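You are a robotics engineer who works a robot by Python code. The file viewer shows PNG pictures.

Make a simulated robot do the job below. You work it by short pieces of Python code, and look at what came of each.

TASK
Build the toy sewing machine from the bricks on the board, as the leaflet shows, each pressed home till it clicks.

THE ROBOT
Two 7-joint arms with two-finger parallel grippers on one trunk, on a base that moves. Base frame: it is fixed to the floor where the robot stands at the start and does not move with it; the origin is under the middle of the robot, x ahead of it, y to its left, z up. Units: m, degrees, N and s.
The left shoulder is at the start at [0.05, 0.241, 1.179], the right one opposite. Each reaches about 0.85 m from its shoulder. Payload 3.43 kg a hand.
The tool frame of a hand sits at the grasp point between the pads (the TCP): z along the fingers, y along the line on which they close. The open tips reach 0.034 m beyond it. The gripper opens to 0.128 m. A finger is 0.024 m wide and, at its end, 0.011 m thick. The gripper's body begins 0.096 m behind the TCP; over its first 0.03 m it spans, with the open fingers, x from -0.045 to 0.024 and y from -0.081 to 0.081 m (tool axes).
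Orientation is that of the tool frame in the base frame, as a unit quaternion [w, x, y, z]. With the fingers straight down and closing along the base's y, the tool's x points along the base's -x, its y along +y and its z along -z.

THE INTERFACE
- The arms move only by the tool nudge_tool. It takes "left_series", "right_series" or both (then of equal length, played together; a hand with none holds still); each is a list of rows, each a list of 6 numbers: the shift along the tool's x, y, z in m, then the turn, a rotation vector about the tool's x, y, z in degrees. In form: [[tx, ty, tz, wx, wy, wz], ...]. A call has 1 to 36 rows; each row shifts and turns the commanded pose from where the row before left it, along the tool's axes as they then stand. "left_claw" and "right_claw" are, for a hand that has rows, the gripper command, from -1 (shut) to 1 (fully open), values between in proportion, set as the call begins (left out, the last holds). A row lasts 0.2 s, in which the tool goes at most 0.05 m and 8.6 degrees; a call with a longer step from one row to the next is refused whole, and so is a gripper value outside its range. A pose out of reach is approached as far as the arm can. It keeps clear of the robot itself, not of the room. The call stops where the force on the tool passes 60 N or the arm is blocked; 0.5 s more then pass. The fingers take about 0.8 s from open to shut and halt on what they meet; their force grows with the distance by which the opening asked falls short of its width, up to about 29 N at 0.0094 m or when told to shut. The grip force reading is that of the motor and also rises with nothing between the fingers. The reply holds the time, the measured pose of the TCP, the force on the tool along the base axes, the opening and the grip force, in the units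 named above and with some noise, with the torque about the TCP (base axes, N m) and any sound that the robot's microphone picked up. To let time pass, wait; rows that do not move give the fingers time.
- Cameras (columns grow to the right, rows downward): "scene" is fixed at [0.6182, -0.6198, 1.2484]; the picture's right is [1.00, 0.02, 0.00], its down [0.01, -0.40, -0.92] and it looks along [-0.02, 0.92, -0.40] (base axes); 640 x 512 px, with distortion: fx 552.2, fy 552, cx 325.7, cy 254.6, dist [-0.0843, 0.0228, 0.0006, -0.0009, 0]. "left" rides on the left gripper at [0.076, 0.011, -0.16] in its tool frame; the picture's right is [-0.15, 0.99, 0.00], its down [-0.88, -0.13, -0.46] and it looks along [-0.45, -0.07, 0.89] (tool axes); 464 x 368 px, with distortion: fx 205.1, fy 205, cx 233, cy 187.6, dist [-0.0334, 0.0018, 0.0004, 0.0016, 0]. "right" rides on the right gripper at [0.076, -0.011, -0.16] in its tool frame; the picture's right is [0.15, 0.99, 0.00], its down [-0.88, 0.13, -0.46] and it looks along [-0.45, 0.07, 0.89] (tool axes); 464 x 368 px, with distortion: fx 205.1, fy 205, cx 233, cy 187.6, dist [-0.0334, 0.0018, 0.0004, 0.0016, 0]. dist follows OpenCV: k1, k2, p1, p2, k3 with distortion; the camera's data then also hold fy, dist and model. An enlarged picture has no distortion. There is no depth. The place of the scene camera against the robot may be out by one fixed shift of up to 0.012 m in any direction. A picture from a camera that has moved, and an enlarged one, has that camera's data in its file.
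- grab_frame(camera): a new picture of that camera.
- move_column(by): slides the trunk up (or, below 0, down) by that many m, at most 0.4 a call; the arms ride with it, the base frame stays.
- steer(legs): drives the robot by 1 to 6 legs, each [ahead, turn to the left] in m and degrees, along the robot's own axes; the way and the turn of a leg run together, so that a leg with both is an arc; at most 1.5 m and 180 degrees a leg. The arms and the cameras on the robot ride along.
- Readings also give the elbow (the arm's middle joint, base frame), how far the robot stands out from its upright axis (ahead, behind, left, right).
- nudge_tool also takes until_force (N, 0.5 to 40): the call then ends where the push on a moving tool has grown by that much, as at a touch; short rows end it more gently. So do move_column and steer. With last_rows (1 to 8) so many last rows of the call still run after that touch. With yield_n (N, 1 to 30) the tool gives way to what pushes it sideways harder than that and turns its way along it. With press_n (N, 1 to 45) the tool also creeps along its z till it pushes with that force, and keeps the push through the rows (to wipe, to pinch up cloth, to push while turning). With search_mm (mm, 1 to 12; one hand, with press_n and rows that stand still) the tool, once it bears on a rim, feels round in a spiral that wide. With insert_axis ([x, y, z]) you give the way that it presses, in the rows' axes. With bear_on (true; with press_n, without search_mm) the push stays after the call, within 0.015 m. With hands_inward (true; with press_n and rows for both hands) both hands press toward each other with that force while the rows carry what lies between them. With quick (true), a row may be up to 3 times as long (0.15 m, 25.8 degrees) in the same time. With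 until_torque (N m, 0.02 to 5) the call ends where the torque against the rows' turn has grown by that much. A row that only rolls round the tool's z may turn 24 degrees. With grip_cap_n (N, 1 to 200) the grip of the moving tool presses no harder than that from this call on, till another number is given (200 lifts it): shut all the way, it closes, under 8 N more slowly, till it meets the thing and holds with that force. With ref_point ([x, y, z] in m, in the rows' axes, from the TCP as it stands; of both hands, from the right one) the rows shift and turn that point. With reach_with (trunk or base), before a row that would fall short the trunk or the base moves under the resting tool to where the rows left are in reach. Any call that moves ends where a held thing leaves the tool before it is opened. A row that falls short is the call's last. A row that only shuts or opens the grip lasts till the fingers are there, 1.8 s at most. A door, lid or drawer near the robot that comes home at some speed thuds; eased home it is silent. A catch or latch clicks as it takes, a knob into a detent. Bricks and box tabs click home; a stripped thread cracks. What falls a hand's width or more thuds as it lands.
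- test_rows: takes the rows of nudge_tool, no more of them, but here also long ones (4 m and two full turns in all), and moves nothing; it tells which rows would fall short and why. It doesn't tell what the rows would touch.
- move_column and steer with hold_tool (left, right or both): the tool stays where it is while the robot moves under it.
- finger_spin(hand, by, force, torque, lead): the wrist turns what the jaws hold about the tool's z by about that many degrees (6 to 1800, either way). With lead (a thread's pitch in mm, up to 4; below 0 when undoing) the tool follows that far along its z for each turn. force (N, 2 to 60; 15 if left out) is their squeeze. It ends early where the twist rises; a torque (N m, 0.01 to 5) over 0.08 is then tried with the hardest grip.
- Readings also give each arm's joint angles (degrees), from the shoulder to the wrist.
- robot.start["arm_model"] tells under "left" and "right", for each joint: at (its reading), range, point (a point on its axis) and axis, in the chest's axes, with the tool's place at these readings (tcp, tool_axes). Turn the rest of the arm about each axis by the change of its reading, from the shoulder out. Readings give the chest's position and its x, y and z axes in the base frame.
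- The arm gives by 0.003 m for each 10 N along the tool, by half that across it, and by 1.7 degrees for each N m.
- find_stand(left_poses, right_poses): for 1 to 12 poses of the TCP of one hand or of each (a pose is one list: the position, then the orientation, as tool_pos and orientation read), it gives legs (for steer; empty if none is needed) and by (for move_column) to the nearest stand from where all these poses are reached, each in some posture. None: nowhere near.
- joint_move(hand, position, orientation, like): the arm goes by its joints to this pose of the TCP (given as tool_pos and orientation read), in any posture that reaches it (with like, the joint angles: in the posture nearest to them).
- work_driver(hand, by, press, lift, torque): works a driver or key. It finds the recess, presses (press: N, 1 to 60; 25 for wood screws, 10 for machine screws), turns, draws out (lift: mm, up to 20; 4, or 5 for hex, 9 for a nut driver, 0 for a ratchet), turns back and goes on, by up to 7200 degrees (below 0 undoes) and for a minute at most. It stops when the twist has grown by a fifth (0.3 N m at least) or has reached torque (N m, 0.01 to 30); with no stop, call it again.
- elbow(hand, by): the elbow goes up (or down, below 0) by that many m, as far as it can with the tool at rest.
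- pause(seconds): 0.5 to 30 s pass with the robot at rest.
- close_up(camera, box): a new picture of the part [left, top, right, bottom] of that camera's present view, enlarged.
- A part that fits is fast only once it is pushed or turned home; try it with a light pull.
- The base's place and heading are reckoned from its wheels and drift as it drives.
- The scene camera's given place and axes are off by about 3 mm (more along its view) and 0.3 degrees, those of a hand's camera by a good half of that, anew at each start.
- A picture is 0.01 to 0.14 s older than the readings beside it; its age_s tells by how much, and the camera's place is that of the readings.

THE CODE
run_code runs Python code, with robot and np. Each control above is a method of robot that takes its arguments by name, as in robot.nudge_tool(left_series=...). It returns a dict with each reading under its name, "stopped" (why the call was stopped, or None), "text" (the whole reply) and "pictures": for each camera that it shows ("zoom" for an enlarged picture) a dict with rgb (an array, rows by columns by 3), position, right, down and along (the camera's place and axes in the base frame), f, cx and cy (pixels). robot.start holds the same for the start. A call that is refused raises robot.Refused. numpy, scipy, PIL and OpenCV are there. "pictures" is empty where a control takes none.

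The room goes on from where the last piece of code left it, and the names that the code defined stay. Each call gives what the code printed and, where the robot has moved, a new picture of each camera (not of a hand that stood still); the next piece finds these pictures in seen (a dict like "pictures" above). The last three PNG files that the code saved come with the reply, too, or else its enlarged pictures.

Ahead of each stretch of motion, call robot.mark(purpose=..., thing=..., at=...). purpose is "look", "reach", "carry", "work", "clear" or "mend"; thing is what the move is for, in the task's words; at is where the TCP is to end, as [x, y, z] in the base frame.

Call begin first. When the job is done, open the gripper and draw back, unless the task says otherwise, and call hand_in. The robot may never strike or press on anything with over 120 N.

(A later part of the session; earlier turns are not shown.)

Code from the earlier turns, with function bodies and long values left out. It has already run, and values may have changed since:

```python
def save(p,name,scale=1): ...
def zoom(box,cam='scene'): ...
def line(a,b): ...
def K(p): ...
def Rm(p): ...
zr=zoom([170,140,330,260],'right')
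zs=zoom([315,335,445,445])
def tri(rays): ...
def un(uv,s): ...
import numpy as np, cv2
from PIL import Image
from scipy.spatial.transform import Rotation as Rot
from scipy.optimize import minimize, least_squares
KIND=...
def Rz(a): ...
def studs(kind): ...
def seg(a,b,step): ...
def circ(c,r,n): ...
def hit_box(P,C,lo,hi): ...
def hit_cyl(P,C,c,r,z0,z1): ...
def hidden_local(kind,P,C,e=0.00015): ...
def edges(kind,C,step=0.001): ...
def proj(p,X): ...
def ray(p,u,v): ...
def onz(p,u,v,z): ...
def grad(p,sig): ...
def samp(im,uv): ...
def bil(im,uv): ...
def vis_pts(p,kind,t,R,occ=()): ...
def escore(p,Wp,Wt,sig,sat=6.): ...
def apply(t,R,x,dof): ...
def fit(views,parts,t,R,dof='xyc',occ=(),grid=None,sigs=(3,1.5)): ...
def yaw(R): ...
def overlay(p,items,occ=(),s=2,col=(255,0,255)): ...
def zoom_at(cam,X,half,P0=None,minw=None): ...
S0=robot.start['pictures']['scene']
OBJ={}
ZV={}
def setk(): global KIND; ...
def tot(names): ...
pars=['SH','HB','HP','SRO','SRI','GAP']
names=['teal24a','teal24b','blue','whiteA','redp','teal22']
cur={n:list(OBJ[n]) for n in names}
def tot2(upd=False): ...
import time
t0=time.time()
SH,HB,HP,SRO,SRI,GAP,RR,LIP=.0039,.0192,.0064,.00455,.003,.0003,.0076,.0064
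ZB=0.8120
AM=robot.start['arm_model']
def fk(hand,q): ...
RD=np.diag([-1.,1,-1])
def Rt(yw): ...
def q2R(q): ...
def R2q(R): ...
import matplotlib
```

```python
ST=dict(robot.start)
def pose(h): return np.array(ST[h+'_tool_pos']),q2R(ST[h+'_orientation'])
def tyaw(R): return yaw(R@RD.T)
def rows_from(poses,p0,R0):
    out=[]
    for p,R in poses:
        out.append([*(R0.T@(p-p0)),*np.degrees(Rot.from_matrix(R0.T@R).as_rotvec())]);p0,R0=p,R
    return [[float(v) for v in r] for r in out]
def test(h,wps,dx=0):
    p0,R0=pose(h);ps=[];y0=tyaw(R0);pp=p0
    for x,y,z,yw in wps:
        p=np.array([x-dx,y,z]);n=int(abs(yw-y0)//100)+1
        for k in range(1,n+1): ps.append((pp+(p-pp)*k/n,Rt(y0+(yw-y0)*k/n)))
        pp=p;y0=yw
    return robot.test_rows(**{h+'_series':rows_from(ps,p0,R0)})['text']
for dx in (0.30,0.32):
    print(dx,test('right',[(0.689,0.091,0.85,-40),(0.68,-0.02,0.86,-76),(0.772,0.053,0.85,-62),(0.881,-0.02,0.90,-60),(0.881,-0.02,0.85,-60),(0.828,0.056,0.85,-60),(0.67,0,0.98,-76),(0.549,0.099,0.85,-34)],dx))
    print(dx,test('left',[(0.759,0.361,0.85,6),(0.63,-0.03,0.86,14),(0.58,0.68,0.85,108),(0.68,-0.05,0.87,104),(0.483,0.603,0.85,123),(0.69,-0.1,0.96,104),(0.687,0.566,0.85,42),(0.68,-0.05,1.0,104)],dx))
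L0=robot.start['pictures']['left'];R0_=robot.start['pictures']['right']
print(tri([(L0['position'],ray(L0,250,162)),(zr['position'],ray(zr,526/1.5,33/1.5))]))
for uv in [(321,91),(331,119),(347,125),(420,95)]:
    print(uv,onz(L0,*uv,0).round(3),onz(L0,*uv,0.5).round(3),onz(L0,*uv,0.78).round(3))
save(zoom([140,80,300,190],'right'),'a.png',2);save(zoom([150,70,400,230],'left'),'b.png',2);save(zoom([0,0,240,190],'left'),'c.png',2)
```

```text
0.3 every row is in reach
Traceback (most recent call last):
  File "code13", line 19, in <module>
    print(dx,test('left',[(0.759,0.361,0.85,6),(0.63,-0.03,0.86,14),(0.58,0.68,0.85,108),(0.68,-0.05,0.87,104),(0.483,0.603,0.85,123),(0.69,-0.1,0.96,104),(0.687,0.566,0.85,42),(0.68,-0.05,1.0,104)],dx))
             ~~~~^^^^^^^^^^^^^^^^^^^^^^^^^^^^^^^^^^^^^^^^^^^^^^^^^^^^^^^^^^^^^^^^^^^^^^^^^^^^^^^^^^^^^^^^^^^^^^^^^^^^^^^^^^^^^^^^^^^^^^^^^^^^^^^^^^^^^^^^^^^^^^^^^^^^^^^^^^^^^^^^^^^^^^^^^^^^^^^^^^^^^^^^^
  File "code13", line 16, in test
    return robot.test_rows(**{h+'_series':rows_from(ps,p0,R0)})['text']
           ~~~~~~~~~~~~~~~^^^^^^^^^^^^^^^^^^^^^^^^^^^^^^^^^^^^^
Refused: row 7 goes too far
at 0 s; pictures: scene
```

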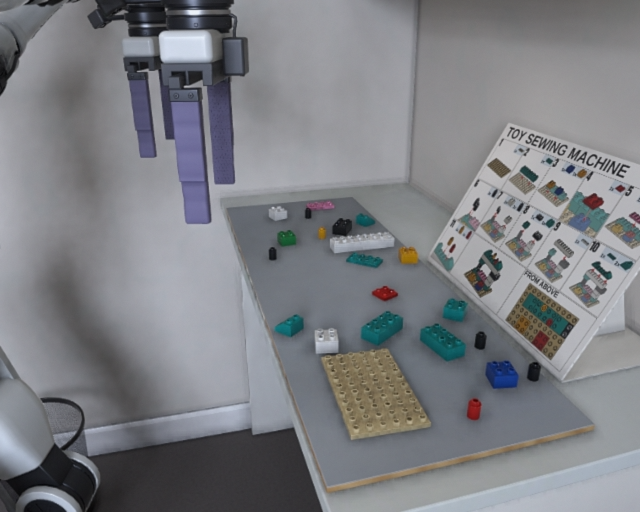

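```python
for dx in (0.30,):
    print(dx,test('left',[(0.759,0.361,0.85,6),(0.63,-0.03,0.86,14),(0.58,0.68,0.85,108),(0.68,-0.05,0.87,104),(0.483,0.603,0.85,123)],dx))
    print(dx,test('left',[(0.483,0.603,0.85,33),(0.69,-0.1,0.96,104),(0.687,0.566,0.85,42),(0.68,-0.05,1.0,104),(0.497,0.363,0.85,104)],dx))
    print(dx,test('left',[(0.809,0.146,0.85,65),(0.69,-0.1,0.96,194),(0.687,0.566,0.85,222),(0.675,0.352,0.85,154)],dx))
L0=robot.start['pictures']['left'];R0_=robot.start['pictures']['right']
print(tri([(L0['position'],ray(L0,250,162)),(zr['position'],ray(zr,526/1.5,33/1.5))]))
for uv in [(321,91),(331,119),(347,125),(420,95)]:
    print(uv,onz(L0,*uv,0).round(3),onz(L0,*uv,0.5).round(3),onz(L0,*uv,0.78).round(3))
save(zoom([140,80,300,190],'right'),'a.png',2);save(zoom([150,70,400,230],'left'),'b.png',2);save(zoom([0,0,240,190],'left'),'c.png',2)
```

```text
0.3 left hand would fall short: row 2, 3, 4, 5 (row 2: joint 1, 2 at its end (1 is at the shoulder); short by 0.222 m and 5.0 degrees; another posture of the arm reaches the last pose; with reach_with the robot looks for a place from which the rows are in reach)
0.3 left hand would fall short: row 4, 5 (row 4: the arm would meet the other arm; short by 0.038 m and 4.0 degrees; the last pose is in reach with the trunk moved by 0.05 m; with reach_with the robot looks for a place from which the rows are in reach)
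0.3 left hand would fall short: row 1, 2, 3, 4 (row 1: joint 1, 2 at its end (1 is at the shoulder); short by 0.082 m and 16.0 degrees; another posture of the arm reaches the last pose; with reach_with the robot looks for a place from which the rows are in reach)
(array([0.67664169, 0.33673778, 0.07949232]), [np.float64(0.010723345012498517), np.float64(0.01072334501249831)])
(321, 91) [0.36  0.778 0.   ] [0.317 0.587 0.5  ] [0.293 0.48  0.78 ]
(331, 119) [0.52  0.842 0.   ] [0.413 0.625 0.5  ] [0.353 0.503 0.78 ]
(347, 125) [0.568 0.939 0.   ] [0.441 0.683 0.5  ] [0.37  0.539 0.78 ]
(420, 95) [0.453 1.341 0.   ] [0.373 0.923 0.5  ] [0.328 0.689 0.78 ]
at 0 s; pictures: scene, a.png, b.png, c.png
```

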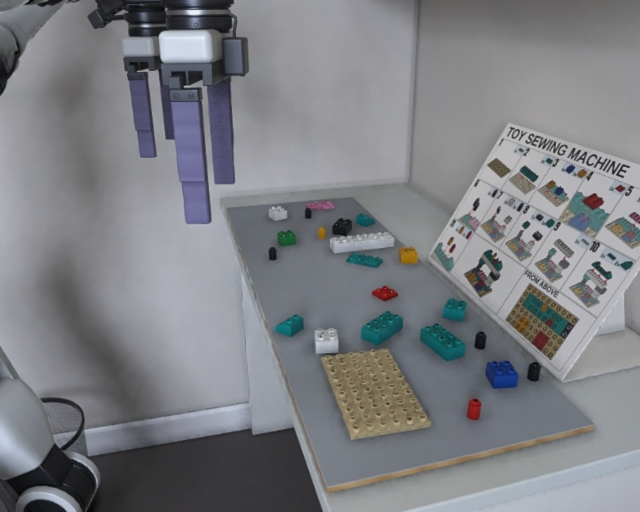

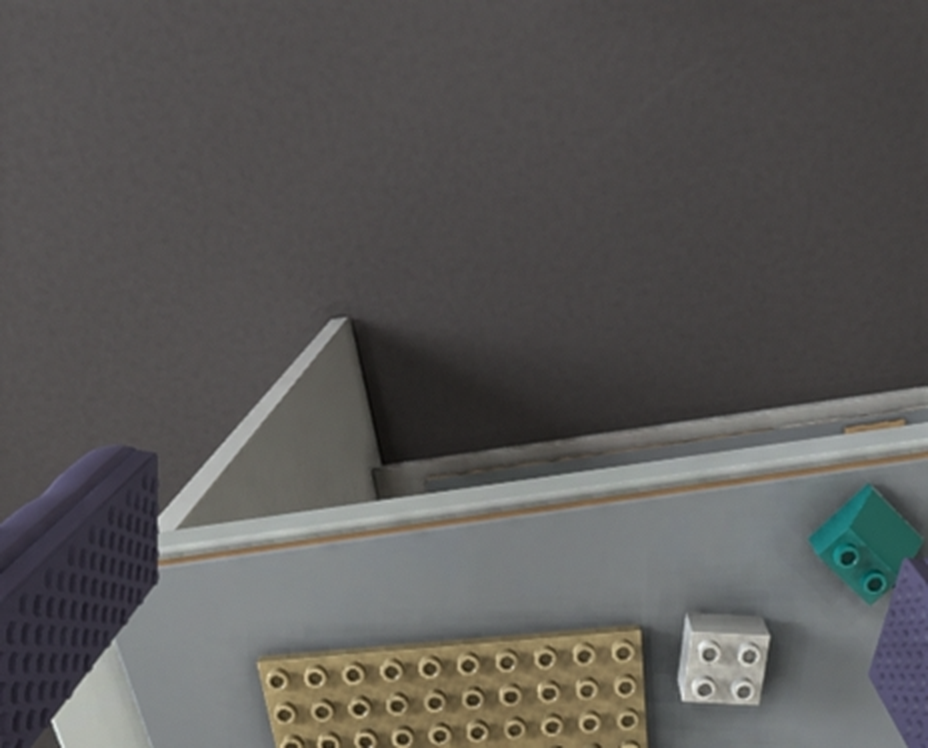

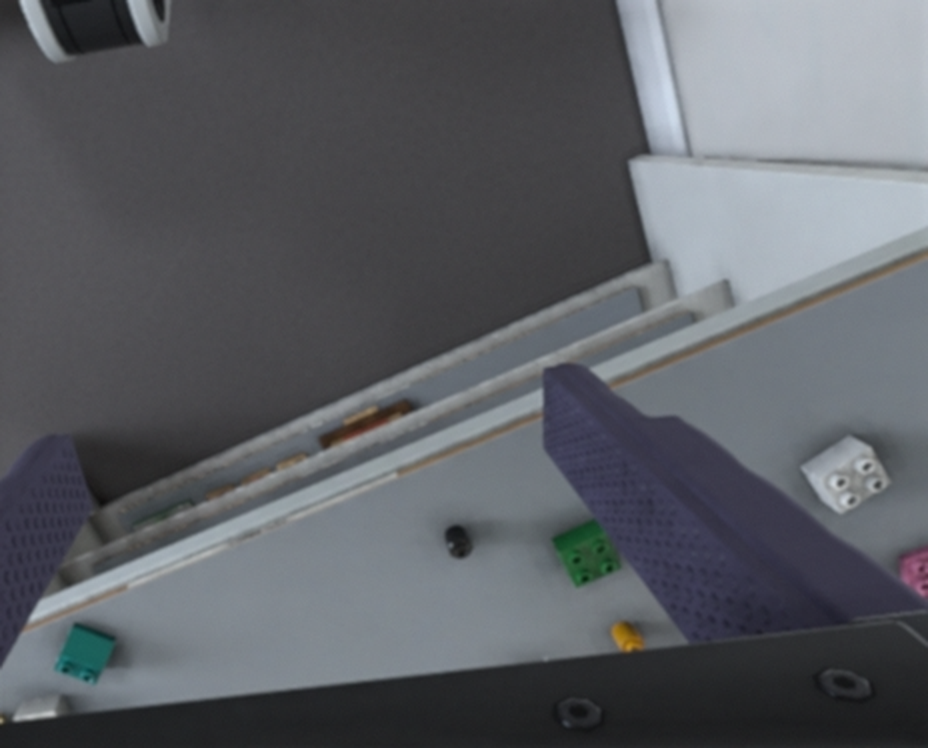

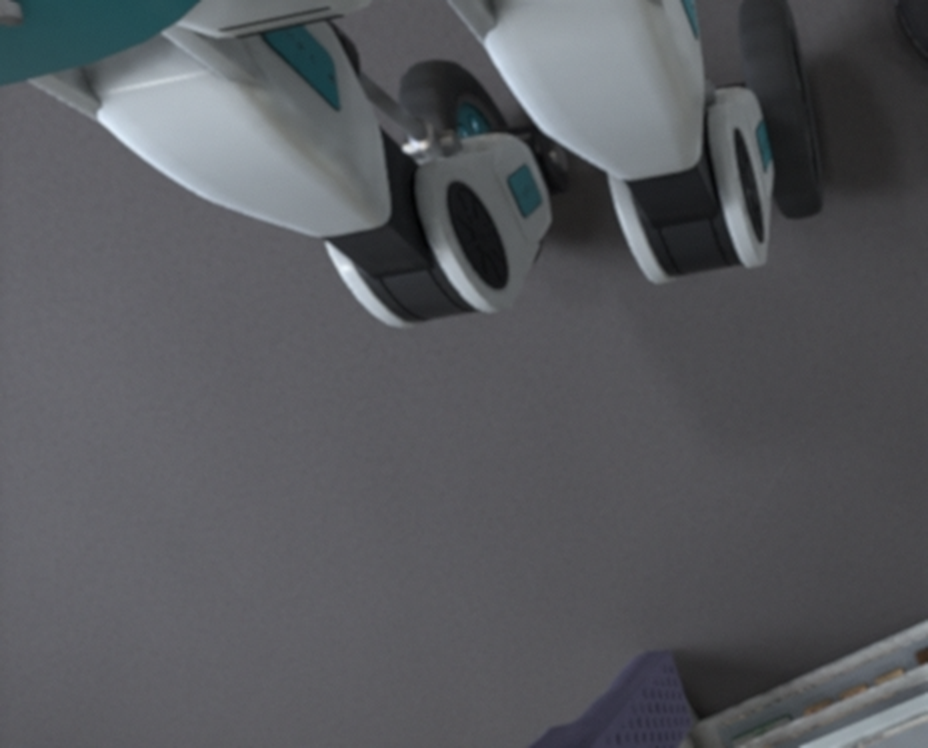

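```python
def ik(h,pos,R,q0,chest=np.array([0,0,1.1786]),elb_z=None):
    rng=np.array(AM[h]['range'])
    def res(q):
        p,Rq,pts=fk(h,q)
        e=[*((p+chest-pos)*1000),*(np.degrees(Rot.from_matrix(Rq@R.T).as_rotvec())*3)]
        e.append((pts[3][2]+chest[2]-elb_z)*50 if elb_z is not None else 0)
        return np.array(e)
    r=least_squares(res,np.clip(q0,rng[:,0]+1,rng[:,1]-1),bounds=(rng[:,0],rng[:,1]))
    return r.x,np.abs(r.fun[:6]).max()
ch=np.array([0,0,1.1786])
for ez in (1.15,1.2,1.25):
    q,e=ik('left',np.array([0.459,0.361,0.92]),Rt(5.7),[100,50,-80,90,-70,95,-130],elb_z=ez);print(ez,q.round(0),round(e,2),(fk('left',q)[2][3]+ch).round(3))
qL,e=ik('left',np.array([0.459,0.361,0.92]),Rt(5.7),[100,50,-80,90,-70,95,-130],elb_z=1.21)
q0=np.array(ST['left_joint angles'])
for s in np.linspace(0,1,9):
    p,R,pts=fk('left',q0+(qL-q0)*s);print((p+ch).round(3),R[:,2].round(2),(pts[3]+ch).round(3))
ch2=np.array([0.30,0,1.1786])
for nm,pos,yw in [('plate yel',(0.627,-0.025,0.86),13.6),('pink',(0.58,0.68,0.85),198),('pl',(0.69,-0.09,0.96),103.6),('blk3',(0.4965,0.363,0.85),104),('blk3h',(0.4965,0.363,0.90),104),('slopeA',(0.549,0.099,0.85),145.6),('teal22',(0.809,0.146,0.85),65),('whiteB',(0.483,0.6025,0.85),123.5)]:
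    q,e=ik('left',np.array(pos),Rt(yw),[100,30,-80,90,-70,95,yw-130],ch2,1.22);print(nm,q.round(0),round(e,2))
print(robot.grab_frame(camera='right').keys())
```

```text
1.15 [  78.   64.  -78.   99.  -95.   91. -140.] 0.0 [0.199 0.512 1.15 ]
1.2 [ 100.   64. -107.   99.  -87.   81. -140.] 0.0 [0.202 0.511 1.2  ]
1.25 [ 119.   59. -133.   99.  -78.   71. -142.] 0.0 [0.209 0.498 1.25 ]
[0.329 0.293 1.079] [-0. -0. -1.] [0.115 0.504 1.332]
[0.34  0.346 1.074] [ 0.05 -0.07 -1.  ] [0.074 0.524 1.304]
[0.347 0.381 1.053] [ 0.09 -0.16 -0.98] [0.05  0.539 1.265]
[0.357 0.394 1.021] [ 0.11 -0.25 -0.96] [0.047 0.549 1.223]
[0.372 0.386 0.986] [ 0.09 -0.32 -0.94] [0.064 0.551 1.187]
[0.391 0.366 0.954] [ 0.06 -0.34 -0.94] [0.095 0.548 1.164]
[0.413 0.346 0.931] [ 0.01 -0.3  -0.95] [0.134 0.539 1.16 ]
[0.435 0.34  0.918] [-0.01 -0.19 -0.98] [0.173 0.526 1.175]
[0.459 0.361 0.92 ] [ 0. -0. -1.] [0.203 0.51  1.21 ]
plate yel [  99.    4. -114.  108.  -88.   65.  -66.] 0.0
pink [ 23. 100. -55.  76. -71.  62.  -7.] 0.0
pl [ 98.  -2. -96.  86. -81.  85.  11.] 0.0
blk3 [  52.  105.  -84.  144. -108.   65.  -33.] 5.57
blk3h [ 63. 109. -80. 144. -93.  75. -40.] 11.56
slopeA [ 100.   24. -122.  137. -104.   64.   79.] 0.0
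teal22 [ 100.   24. -123.   85.  -76.   63.  -61.] 0.0
whiteB [ 70. 119. -98. 107. -88.  63. -69.] 0.0
dict_keys(['stopped', 'text', 'taken', 'pictures'])
at 0 s; pictures: none, as the robot has not moved
```

```python
LOG=[]
def upd(r,show=True):
    for k,v in r.items():
        if k not in('pictures','text'): ST[k]=v
    LOG.append(r['text'])
    if show: print(r['text'])
    return r
def brief(h,r):
    p,R=pose(h);extra=[l for l in r['text'].split('\n') if not any(l.startswith(s) for s in('time_s','left_','right_','trunk','robot x','stands','chest'))]
    print(f"[{h}] t={ST['time_s']} p={p.round(4)} yaw={tyaw(R):.1f} tilt={np.degrees(R[:2,2]).round(1)} F={ST[h+'_contact_force']} T={ST[h+'_ft_torque']} w={ST[h+'_gripper_width']} g={ST[h+'_gripper_force']} q={np.round(ST[h+'_joint angles']).astype(int).tolist()} stop={r['stopped']} {extra}")
def claw(w): return float(np.clip(2*w/0.128-1,-1,1))
def round_poly(pts,rad):
    pts=[np.array(p,float) for p in pts];out=[pts[0]]
    for k in range(1,len(pts)-1):
        a,b,c=pts[k-1:k+2];la=np.linalg.norm(b-a);lc=np.linalg.norm(c-b)
        if la<1e-5 or lc<1e-5: continue
        ra=min(rad,la*0.5);rc=min(rad,lc*0.5)
        A=b+(a-b)/la*ra;C=b+(c-b)/lc*rc
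        for t in np.linspace(0,1,15): out.append((1-t)**2*A+2*t*(1-t)*b+t*t*C)
    out.append(pts[-1]);out=np.array(out)
    s=np.r_[0,np.cumsum(np.linalg.norm(np.diff(out,axis=0),axis=1))]
    return out,s
def plan(h,vias,yw,dyaw=None,rad=0.05,hold0=0.0,hold1=0.0,vmax=0.047,acc=0.016,Rend=None,start=None):
    """smooth path through vias; turn to yaw yw (by the shortest way unless dyaw); no turn in the first hold0 / last hold1 metres"""
    p0,R0=start or pose(h);y0=tyaw(R0)
    if dyaw is None: dyaw=(yw-y0+180)%360-180
    R1=Rend if Rend is not None else Rt(y0+dyaw)
    tilt=Rot.from_matrix((Rz(dyaw)@R0).T@R1).as_rotvec()
    P,s=round_poly([p0]+list(vias),rad);L=max(s[-1],1e-6)
    ss=np.linspace(0,L,600);a=min(hold0,L*.4);b=L-min(hold1,L*.4)
    u=np.clip((ss-a)/(b-a),0,1);u=0.6*u+0.4*(u*u*(3-2*u))
    ds=np.diff(ss);cost=np.maximum(ds/vmax,np.abs(np.diff(u)*dyaw)/8.2);c=np.r_[0,np.cumsum(cost)];C=c[-1]
    k=acc/vmax;n=1
    while True:
        w=np.minimum(1,np.minimum((np.arange(n)+.6)*k,(n-np.arange(n)-.4)*k))
        if w.sum()>=C: break
        n+=1
    cc=np.cumsum(w)/w.sum()*C;sk=np.interp(cc,c,ss);uk=np.interp(sk,ss,u);uk[-1]=1
    poses=[(np.array([np.interp(x,s,P[:,i]) for i in range(3)]),Rz(dyaw*v)@R0@Rot.from_rotvec(tilt*v).as_matrix()) for x,v in zip(sk,uk)]
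    return rows_from(poses,p0,R0)
def go(h,rows,w=None,check=True,**kw):
    if check:
        t=robot.test_rows(**{h+'_series':rows})['text']
        if 'every row is in reach' not in t: raise RuntimeError(t)
    if w is not None: kw[h+'_claw']=claw(w)
    r=upd(robot.nudge_tool(**{h+'_series':rows},**kw),False);brief(h,r);return r
robot.mark(purpose='reach',thing='yellow 2x2 brick',at=[0.459,0.361,0.92])
r=upd(robot.joint_move(hand='left',position=[0.459,0.361,0.92],orientation=R2q(Rt(5.7)),like=[float(v) for v in qL]),False);brief('left',r)
rows=plan('right',[(0.389,0.091,0.915)],-129.8);print(len(rows))
robot.mark(purpose='reach',thing='teal 2x4 brick',at=[0.389,0.091,0.915])
r=go('right',rows,w=0.05);print(r['text'])
```

```text
[left] t=4.6 p=[0.459  0.3612 0.9203] yaw=5.6 tilt=[0. 0.] F=[-0.1, -0.8, -0.5] T=[-0.01, -0.01, -0.04] w=0.1277 g=0.0 q=[100, 64, -108, 99, -87, 81, -140] stop=None []
19
[right] t=8.9 p=[0.3889 0.0915 0.9139] yaw=-130.0 tilt=[-0.2 -0.2] F=[0.4, -0.5, 0.5] T=[0.01, 0.0, 0.01] w=0.0501 g=0.0 q=[97, -4, -102, 85, -82, 78, 37] stop=None ["right joints allow a turn about the tool's z of: [140.0, -210.0]"]
time_s: 8.9
left_tool_pos: [0.459, 0.3612, 0.9204]
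left_orientation: [0.0, -0.049, 0.999, 0.0]
left_contact_force: [1.0, 0.3, 0.3]
left_ft_torque: [0.03, 0.03, -0.01]
left_gripper_width: 0.1277
left_gripper_force: 0.1
left_joint angles: [100.4, 63.9, -107.6, 98.9, -86.7, 81.2, -140.3]
left_elbow: [0.2017, 0.5138, 1.2016]
right_tool_pos: [0.3889, 0.0915, 0.9139]
right_orientation: [0.001, 0.906, 0.422, -0.002]
right_contact_force: [0.4, -0.5, 0.5]
right_ft_torque: [0.01, 0.0, 0.01]
right_gripper_width: 0.0501
right_gripper_force: 0.0
right_joint angles: [96.6, -4.1, -102.5, 84.7, -81.9, 78.1, 37.2]
right_elbow: [0.3544, -0.1988, 1.209]
right joints allow a turn about the tool's z of: [140.0, -210.0]
trunk travel left (down, up): [-0.35, 0.051]
robot x, y, heading: [0.0007, 0.0, 0.0]
stands out: [0.506, 0.28, 0.577, 0.295]
chest position: [-0.0, 0.0001, 1.1794]
chest axes: [[1.0, 0.0, 0.0], [0.0, 1.0, 0.0], [0.0, 0.0, 1.0]]
at 9 s; pictures: scene, right, left
```

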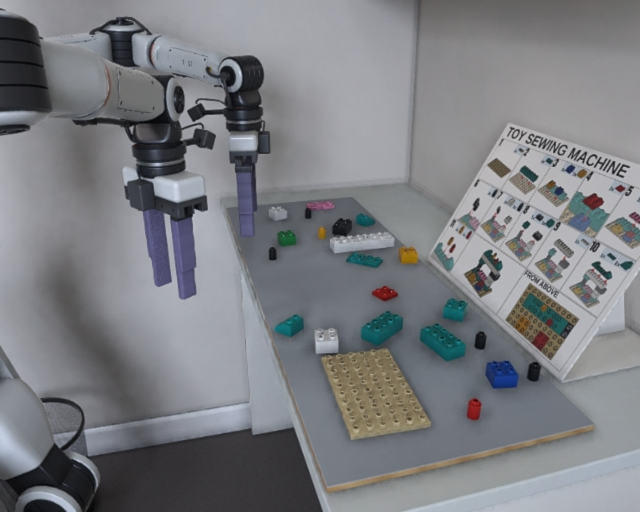

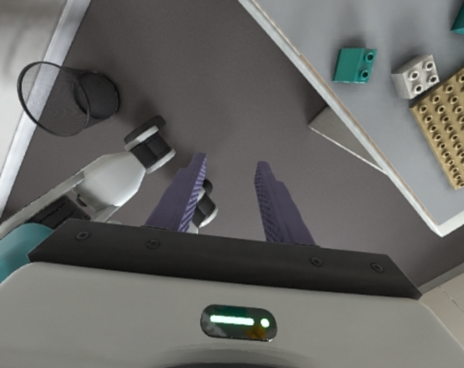

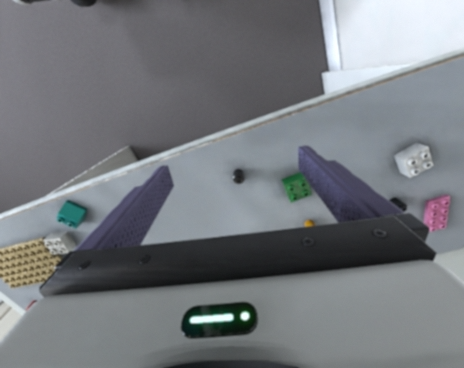

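```python
for n,cam in [('blk3','left'),('green','left'),('whiteB','left'),('pink','left'),('slopeA','left'),('slopeA','right'),('whiteA','right')]:
    k,t,R=OBJ[n];p=zoom_at(cam,t+[0,0,.01],0.035)
    t2,R2,sc=fit([p],k,t,R,'xy' if k=='round' else 'xyc',grid=dict(x=range(-8,9,2),y=range(-12,13,2)),sigs=(4,2.5,1.5))
    X,e=tri([(p['position'],(t2-p['position'])/np.linalg.norm(t2-p['position'])),(S0['position'],(t-S0['position'])/np.linalg.norm(t-S0['position']))])
    print(n,cam,((t2-t)*1e3).round(1),round(yaw(R2)-yaw(R),1),round(sc,2),'tri',X.round(4),np.round(e,4))
robot.mark(purpose='reach',thing='teal 2x4 brick',at=[0.689,0.091,0.915])
r=upd(robot.steer(legs=[[0.30,0]]))
```

```text
blk3 left [2.4 4.3 0. ] 0.0 0.48 tri [0.4975 0.3669 0.8111] [0.0016 0.0016]
green left [2.5 3.3 0. ] -0.5 0.54 tri [0.5178 0.4481 0.8118] [0.0015 0.0015]
whiteB left [3.2 2.  0. ] -0.5 0.58 tri [0.4843 0.6023 0.8131] [0.0015 0.0015]
pink left [2.9 0.8 0. ] -0.2 0.51 tri [0.5806 0.678  0.8135] [0.001 0.001]
slopeA left [0.3 7.5 0. ] -0.3 0.54 tri [0.55   0.1039 0.8095] [0.0012 0.0012]
slopeA right [-0.7  4.7  0. ] -0.0 0.59 tri [0.5493 0.1029 0.8097] [0.0004 0.0004]
whiteA right [-1.4  5.2  0. ] -0.1 0.61 tri [0.6065 0.0568 0.8094] [0.0002 0.0002]
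time_s: 11.1
left_tool_pos: [0.7468, 0.3612, 0.9194]
left_orientation: [-0.001, -0.05, 0.999, 0.001]
left_contact_force: [-0.1, -0.1, -0.1]
left_ft_torque: [0.01, 0.02, 0.03]
left_gripper_width: 0.1277
left_gripper_force: 0.0
left_joint angles: [100.4, 63.9, -107.6, 98.9, -86.7, 81.2, -140.3]
left_elbow: [0.4893, 0.5107, 1.2004]
right_tool_pos: [0.6783, 0.0916, 0.9132]
right_orientation: [0.002, 0.905, 0.424, -0.002]
right_contact_force: [0.7, 0.2, 0.3]
right_ft_torque: [-0.01, 0.02, 0.01]
right_gripper_width: 0.0501
right_gripper_force: 0.0
right_joint angles: [96.6, -4.1, -102.5, 84.7, -82.0, 78.1, 37.1]
right_elbow: [0.6448, -0.1967, 1.2122]
trunk travel left (down, up): [-0.351, 0.05]
robot x, y, heading: [0.2867, -0.0018, 0.0]
stands out: [0.507, 0.28, 0.577, 0.295]
chest position: [0.2885, 0.0008, 1.1793]
chest axes: [[1.0, 0.0013, -0.0004], [-0.0013, 1.0, 0.0], [0.0004, 0.0, 1.0]]
at 11 s; pictures: scene, right, left, 096_zoom.png, 098_zoom.png, 100_zoom.png
```

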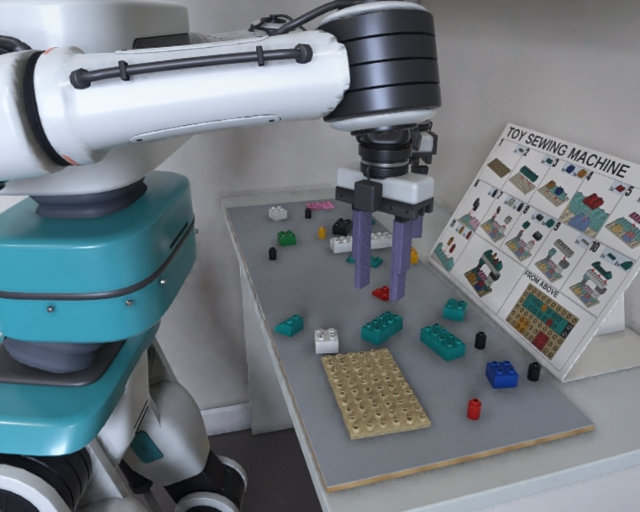

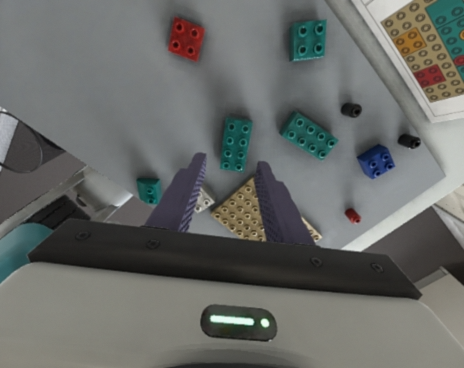

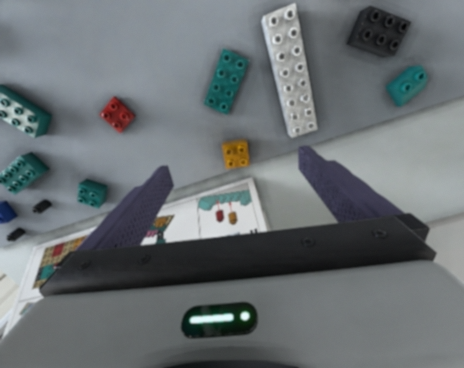

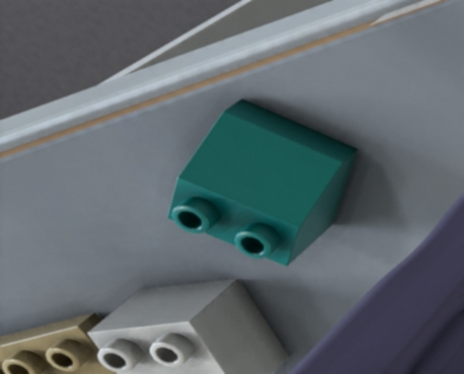

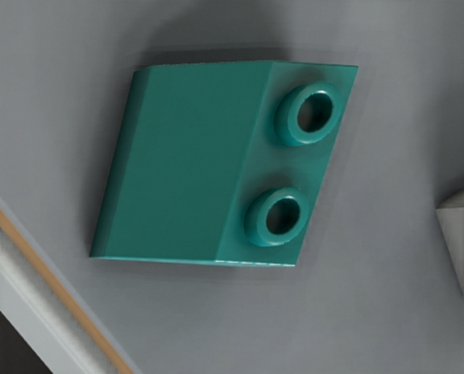

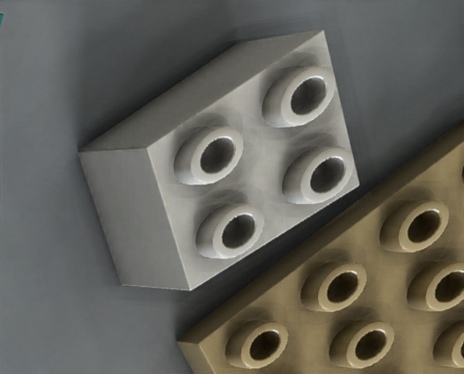

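```python
FR={c:robot.grab_frame(camera=c)['pictures'][c] for c in('left','right')}
MV={}
for n,cam in [('teal24a','right'),('teal24b','right'),('blue','right'),('teal22','right'),('redp','right'),('blk1','right'),('blk2','right'),('redr','right'),('slopeA','right'),('yellow','left'),('tealp','left'),('white28','left'),('black23','left'),('slopeB','left'),('redp','left'),('teal22','left')]:
    k,t,R=OBJ[n];p=zoom_at(cam,t+[0,0,.01],0.075 if k=='2x8' else 0.045,FR[cam]);MV[n,cam]=p
    t0=t.copy();t0[2]=0.8105
    t2,R2,sc=fit([p],k,t0,R,'xy' if k=='round' else 'xyc',grid=dict(x=range(-14,15,2),y=range(-8,13,2)),sigs=(4,2.5))
    t3,R3,sc=fit([p],k,t2,R2,'xyz' if k=='round' else 'xyzc',sigs=(2.5,1.5,1.2))
    MV[n,cam,'fit']=(t3,R3)
    print(n,cam,((t2-t)*1e3).round(1),'free z',((t3-t)*1e3).round(1),round(yaw(R3)-yaw(R),1),round(sc,2),p['position'])
Image.fromarray(np.hstack([overlay(MV[n,c],[(OBJ[n][0],*MV[n,c,'fit'])],s=2) for n,c in[('teal24a','right'),('yellow','left')]])).save('a.png')
```

```text
teal24a right [-5.9  5.3 -1.5] free z [-5.9  5.2 -1.9] 0.1 0.63 [0.718  0.1582 1.0737]
teal24b right [-6.   5.5 -1.5] free z [-5.9  5.2 -2.3] 0.3 0.61 [0.718  0.1582 1.0737]
blue right [-6.1  6.1 -1.5] free z [-5.9  5.8 -2.1] 0.3 0.6 [0.718  0.1582 1.0737]
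teal22 right [-6.3  5.3 -1.5] free z [-6.   5.3 -2.7] 0.1 0.59 [0.718  0.1582 1.0737]
redp right [-6.3  4.6 -1.5] free z [-6.4  4.8 -2. ] -0.2 0.59 [0.718  0.1582 1.0737]
blk1 right [-6.3  5.6 -1.5] free z [-6.1  5.5 -1.8] 0.0 0.59 [0.718  0.1582 1.0737]
blk2 right [-6.4  6.3 -1.5] free z [-5.2  5.  -3.4] 0.0 0.6 [0.718  0.1582 1.0737]
redr right [-5.6  6.5 -1.5] free z [-5.8  7.  -0.9] 0.0 0.63 [0.718  0.1582 1.0737]
slopeA right [-5.6  5.3 -1.5] free z [-6.8  4.9 -3.2] -0.1 0.56 [0.718  0.1582 1.0737]
yellow left [-4.8  3.5 -1.5] free z [-4.6  3.4 -2.3] -0.1 0.6 [0.6713 0.3646 1.0795]
tealp left [-4.5  3.7 -1.5] free z [-4.6  3.6 -2.2] -0.1 0.6 [0.6713 0.3646 1.0795]
white28 left [-4.5  3.6 -1.5] free z [-4.5  3.8 -2.4] 0.1 0.63 [0.6713 0.3646 1.0795]
black23 left [-4.2  3.2 -1.5] free z [-4.4  4.1 -3. ] -0.1 0.57 [0.6713 0.3646 1.0795]
slopeB left [-4.6  2.6 -1.5] free z [-4.5  4.5 -3.9] 0.7 0.49 [0.6713 0.3646 1.0795]
redp left [-4.6  4.6 -1.5] free z [-4.5  4.1 -2.4] -0.3 0.59 [0.6713 0.3646 1.0795]
teal22 left [-5.3  5.4 -1.5] free z [-4.3  3.7 -3.6] 0.0 0.58 [0.6713 0.3646 1.0795]
at 11 s; pictures: a.png
```

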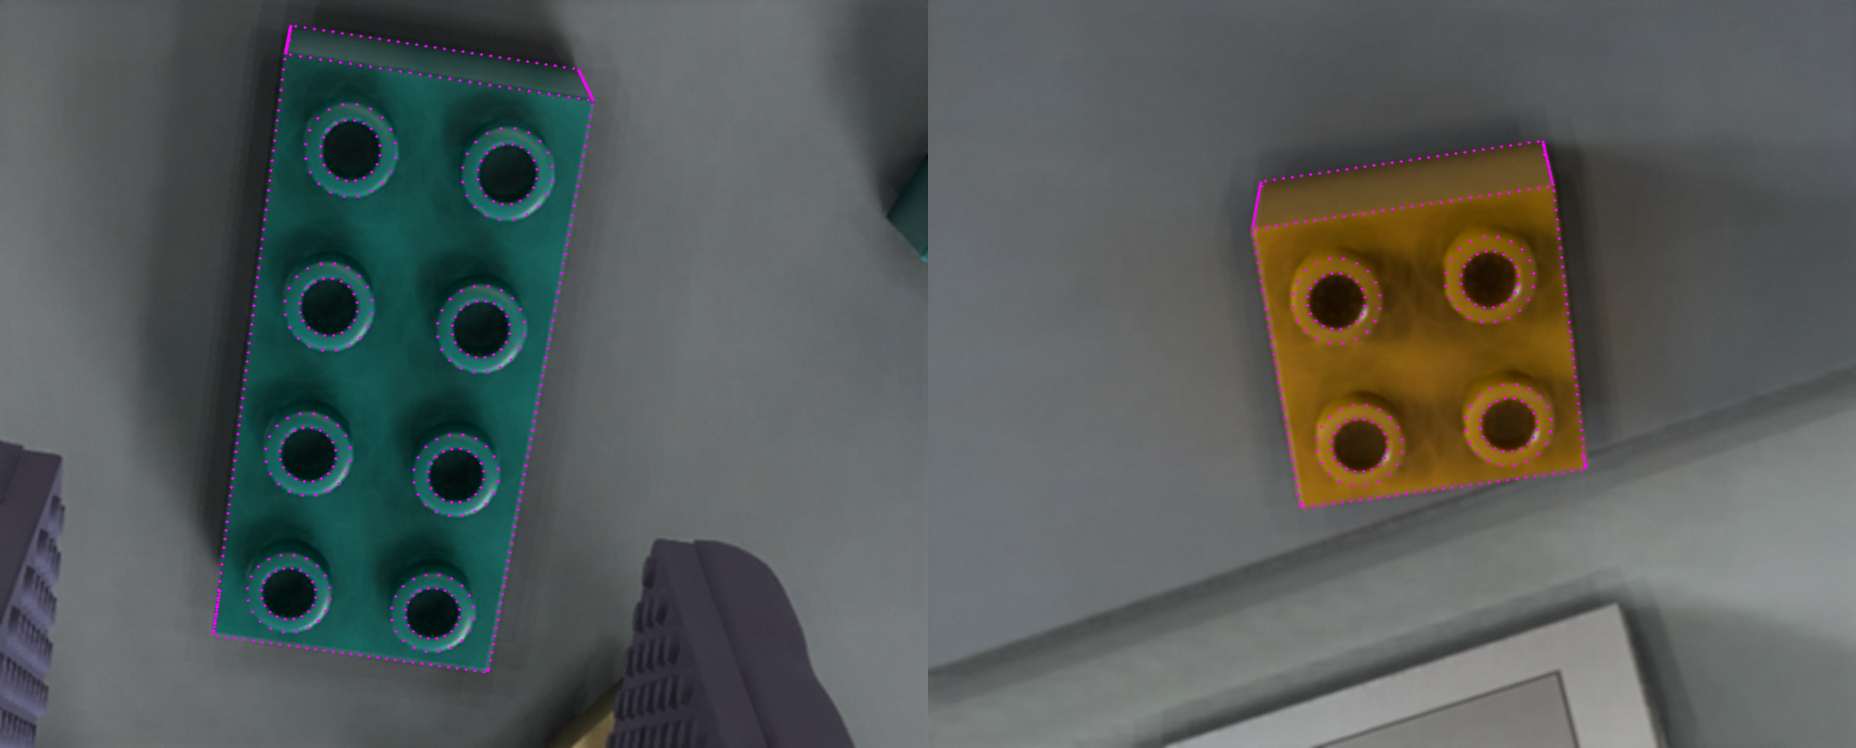

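```python
ZB=0.8100
SOFF=np.array([-0.0055,0.0050,-0.002])   # scene frame -> robot frame, rough
W={n:[k,t+SOFF,R] for n,(k,t,R) in OBJ.items()}
for key in list(MV):
    if len(key)==3 and not(key[0] in('redp','teal22') and key[1]=='left'):
        t,R=MV[key];o=MV[key[:2]]['position'];W[key[0]][1]=o+(t-o)*(ZB-o[2])/(t[2]-o[2]);W[key[0]][2]=R
for n in W: W[n][1][2]=ZB
# samples of given camera pose against tool readings
CS={'left':[],'right':[]}
def camT(p): return np.array(p['position']),np.array([p['right'],p['down'],p['along']]).T
def sample(h,p,st=None):
    st=st or ST;c,Rc=camT(p);Rtl=q2R(st[h+'_orientation'])
    CS[h].append((Rc.T@(np.array(st[h+'_tool_pos'])-c),Rot.from_matrix(Rc.T@Rtl).as_rotvec()))
for h in CS:
    sample(h,robot.start['pictures'][h],robot.start);sample(h,FR[h]);print(h,[(a.round(4),np.degrees(b).round(2)) for a,b in CS[h]])
t=W['teal24a'][1];yw=yaw(W['teal24a'][2])-180
tgt=np.array([t[0],t[1],ZB+0.0075+0.034]);print(tgt,yw)
robot.mark(purpose='reach',thing='teal 2x4 brick',at=tgt.tolist())
r=go('right',plan('right',[tgt+[0,0,0.025],tgt],yw,hold1=0.02,acc=0.012))
sample('right',r['pictures']['right'])
p=zoom_at('right',t+[0,0,.01],0.045)
t3,R3,sc=fit([p],'2x4',t,W['teal24a'][2],'xyzc',sigs=(3,1.5,1.2));print(t3,yaw(R3),sc)
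r=go('right',[[0]*6],w=0,check=False)
p2=zoom_at('right',t+[0,0,.01],0.045)
t4,R4,sc=fit([p2],'2x4',t,W['teal24a'][2],'xyzc',sigs=(3,1.5,1.2));print(t4,yaw(R4),sc)
Image.fromarray(np.hstack([overlay(p,[('2x4',t3,R3)]),overlay(p2,[('2x4',t4,R4)])])).save('a.png')
ps=zoom_at('scene',OBJ['teal24a'][1]+[0,0,.015],0.03);save(ps,'b.png',2)
```

```text
left [(array([-0.0002, -0.007 ,  0.1778]), array([ 20.13,  23.16, -96.26])), (array([ 0.0002, -0.0057,  0.177 ]), array([ 20.05,  23.43, -96.36]))]
right [(array([-0.0004, -0.0038,  0.178 ]), array([ 22.47,  19.35, -79.91])), (array([ 0.0008, -0.0051,  0.1782]), array([ 22.28,  19.31, -79.98]))]
[0.68333436 0.09613064 0.8515    ] -129.73667195403522
[right] t=12.7 p=[0.6826 0.0965 0.8523] yaw=-129.8 tilt=[-0.   0.1] F=[-1.2, 0.2, 1.1] T=[0.0, 0.0, -0.04] w=0.0501 g=0.1 q=[90, -6, -107, 81, -87, 73, 36] stop=None ["right joints allow a turn about the tool's z of: [140.0, -200.0]"]
Traceback (most recent call last):
  File "code19", line 21, in <module>
    sample('right',r['pictures']['right'])
                   ~~~~~~~~~~~~~^^^^^^^^^
KeyError: 'right'
at 13 s; pictures: scene, right
```

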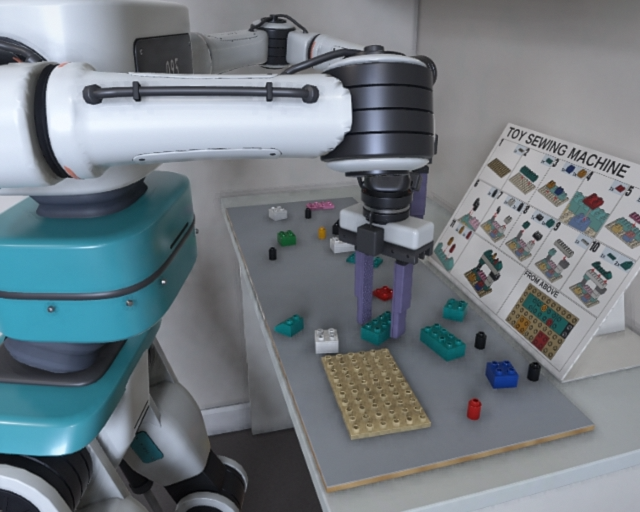

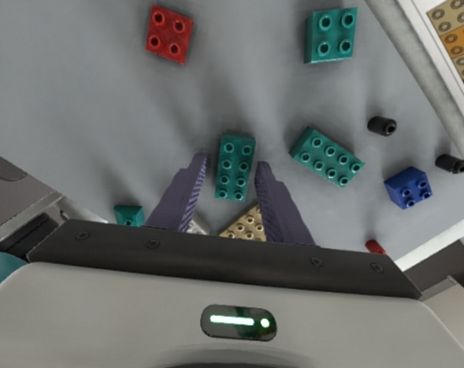

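```python
def frame(c): return robot.grab_frame(camera=c)['pictures'][c]
sample('right',frame('right'))
p=zoom_at('right',t+[0,0,.01],0.045)
t3,R3,sc=fit([p],'2x4',t,W['teal24a'][2],'xyzc',sigs=(3,1.5,1.2));print(t3,yaw(R3),sc)
r=go('right',[[0]*6],w=0,check=False)
sample('right',frame('right'))
p2=zoom_at('right',t+[0,0,.01],0.045)
t4,R4,sc=fit([p2],'2x4',t,W['teal24a'][2],'xyzc',sigs=(3,1.5,1.2));print(t4,yaw(R4),sc)
print(p['position'],p2['position'])
print([(a.round(4),np.degrees(b).round(2)) for a,b in CS['right']])
Image.fromarray(np.hstack([overlay(p,[('2x4',t3,R3)]),overlay(p2,[('2x4',t4,R4)])])).save('a.png')
ps=zoom_at('scene',OBJ['teal24a'][1]+[0,0,.015],0.03);save(ps,'b.png',2)
```

```text
[0.68345147 0.09657111 0.81190952] 50.42105665427952 0.6105681019296914
[right] t=13.5 p=[0.6826 0.0966 0.8523] yaw=-129.8 tilt=[-0.   0.1] F=[0.4, 0.1, -0.1] T=[0.0, 0.02, 0.02] w=0.0306 g=29.0 q=[90, -6, -107, 81, -87, 73, 36] stop=None ["right joints allow a turn about the tool's z of: [140.0, -200.0]"]
[0.68101595 0.09834214 0.81177897] 50.50337467321008 0.5960809330313704
[0.7231 0.1619 1.0136] [0.723  0.1619 1.0136]
[(array([-0.0004, -0.0038,  0.178 ]), array([ 22.47,  19.35, -79.91])), (array([ 0.0008, -0.0051,  0.1782]), array([ 22.28,  19.31, -79.98])), (array([-0.    , -0.0051,  0.1786]), array([ 22.34,  19.39, -79.8 ])), (array([ 0.    , -0.0052,  0.1786]), array([ 22.33,  19.4 , -79.81]))]
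at 14 s; pictures: scene, right, a.png, b.png
```

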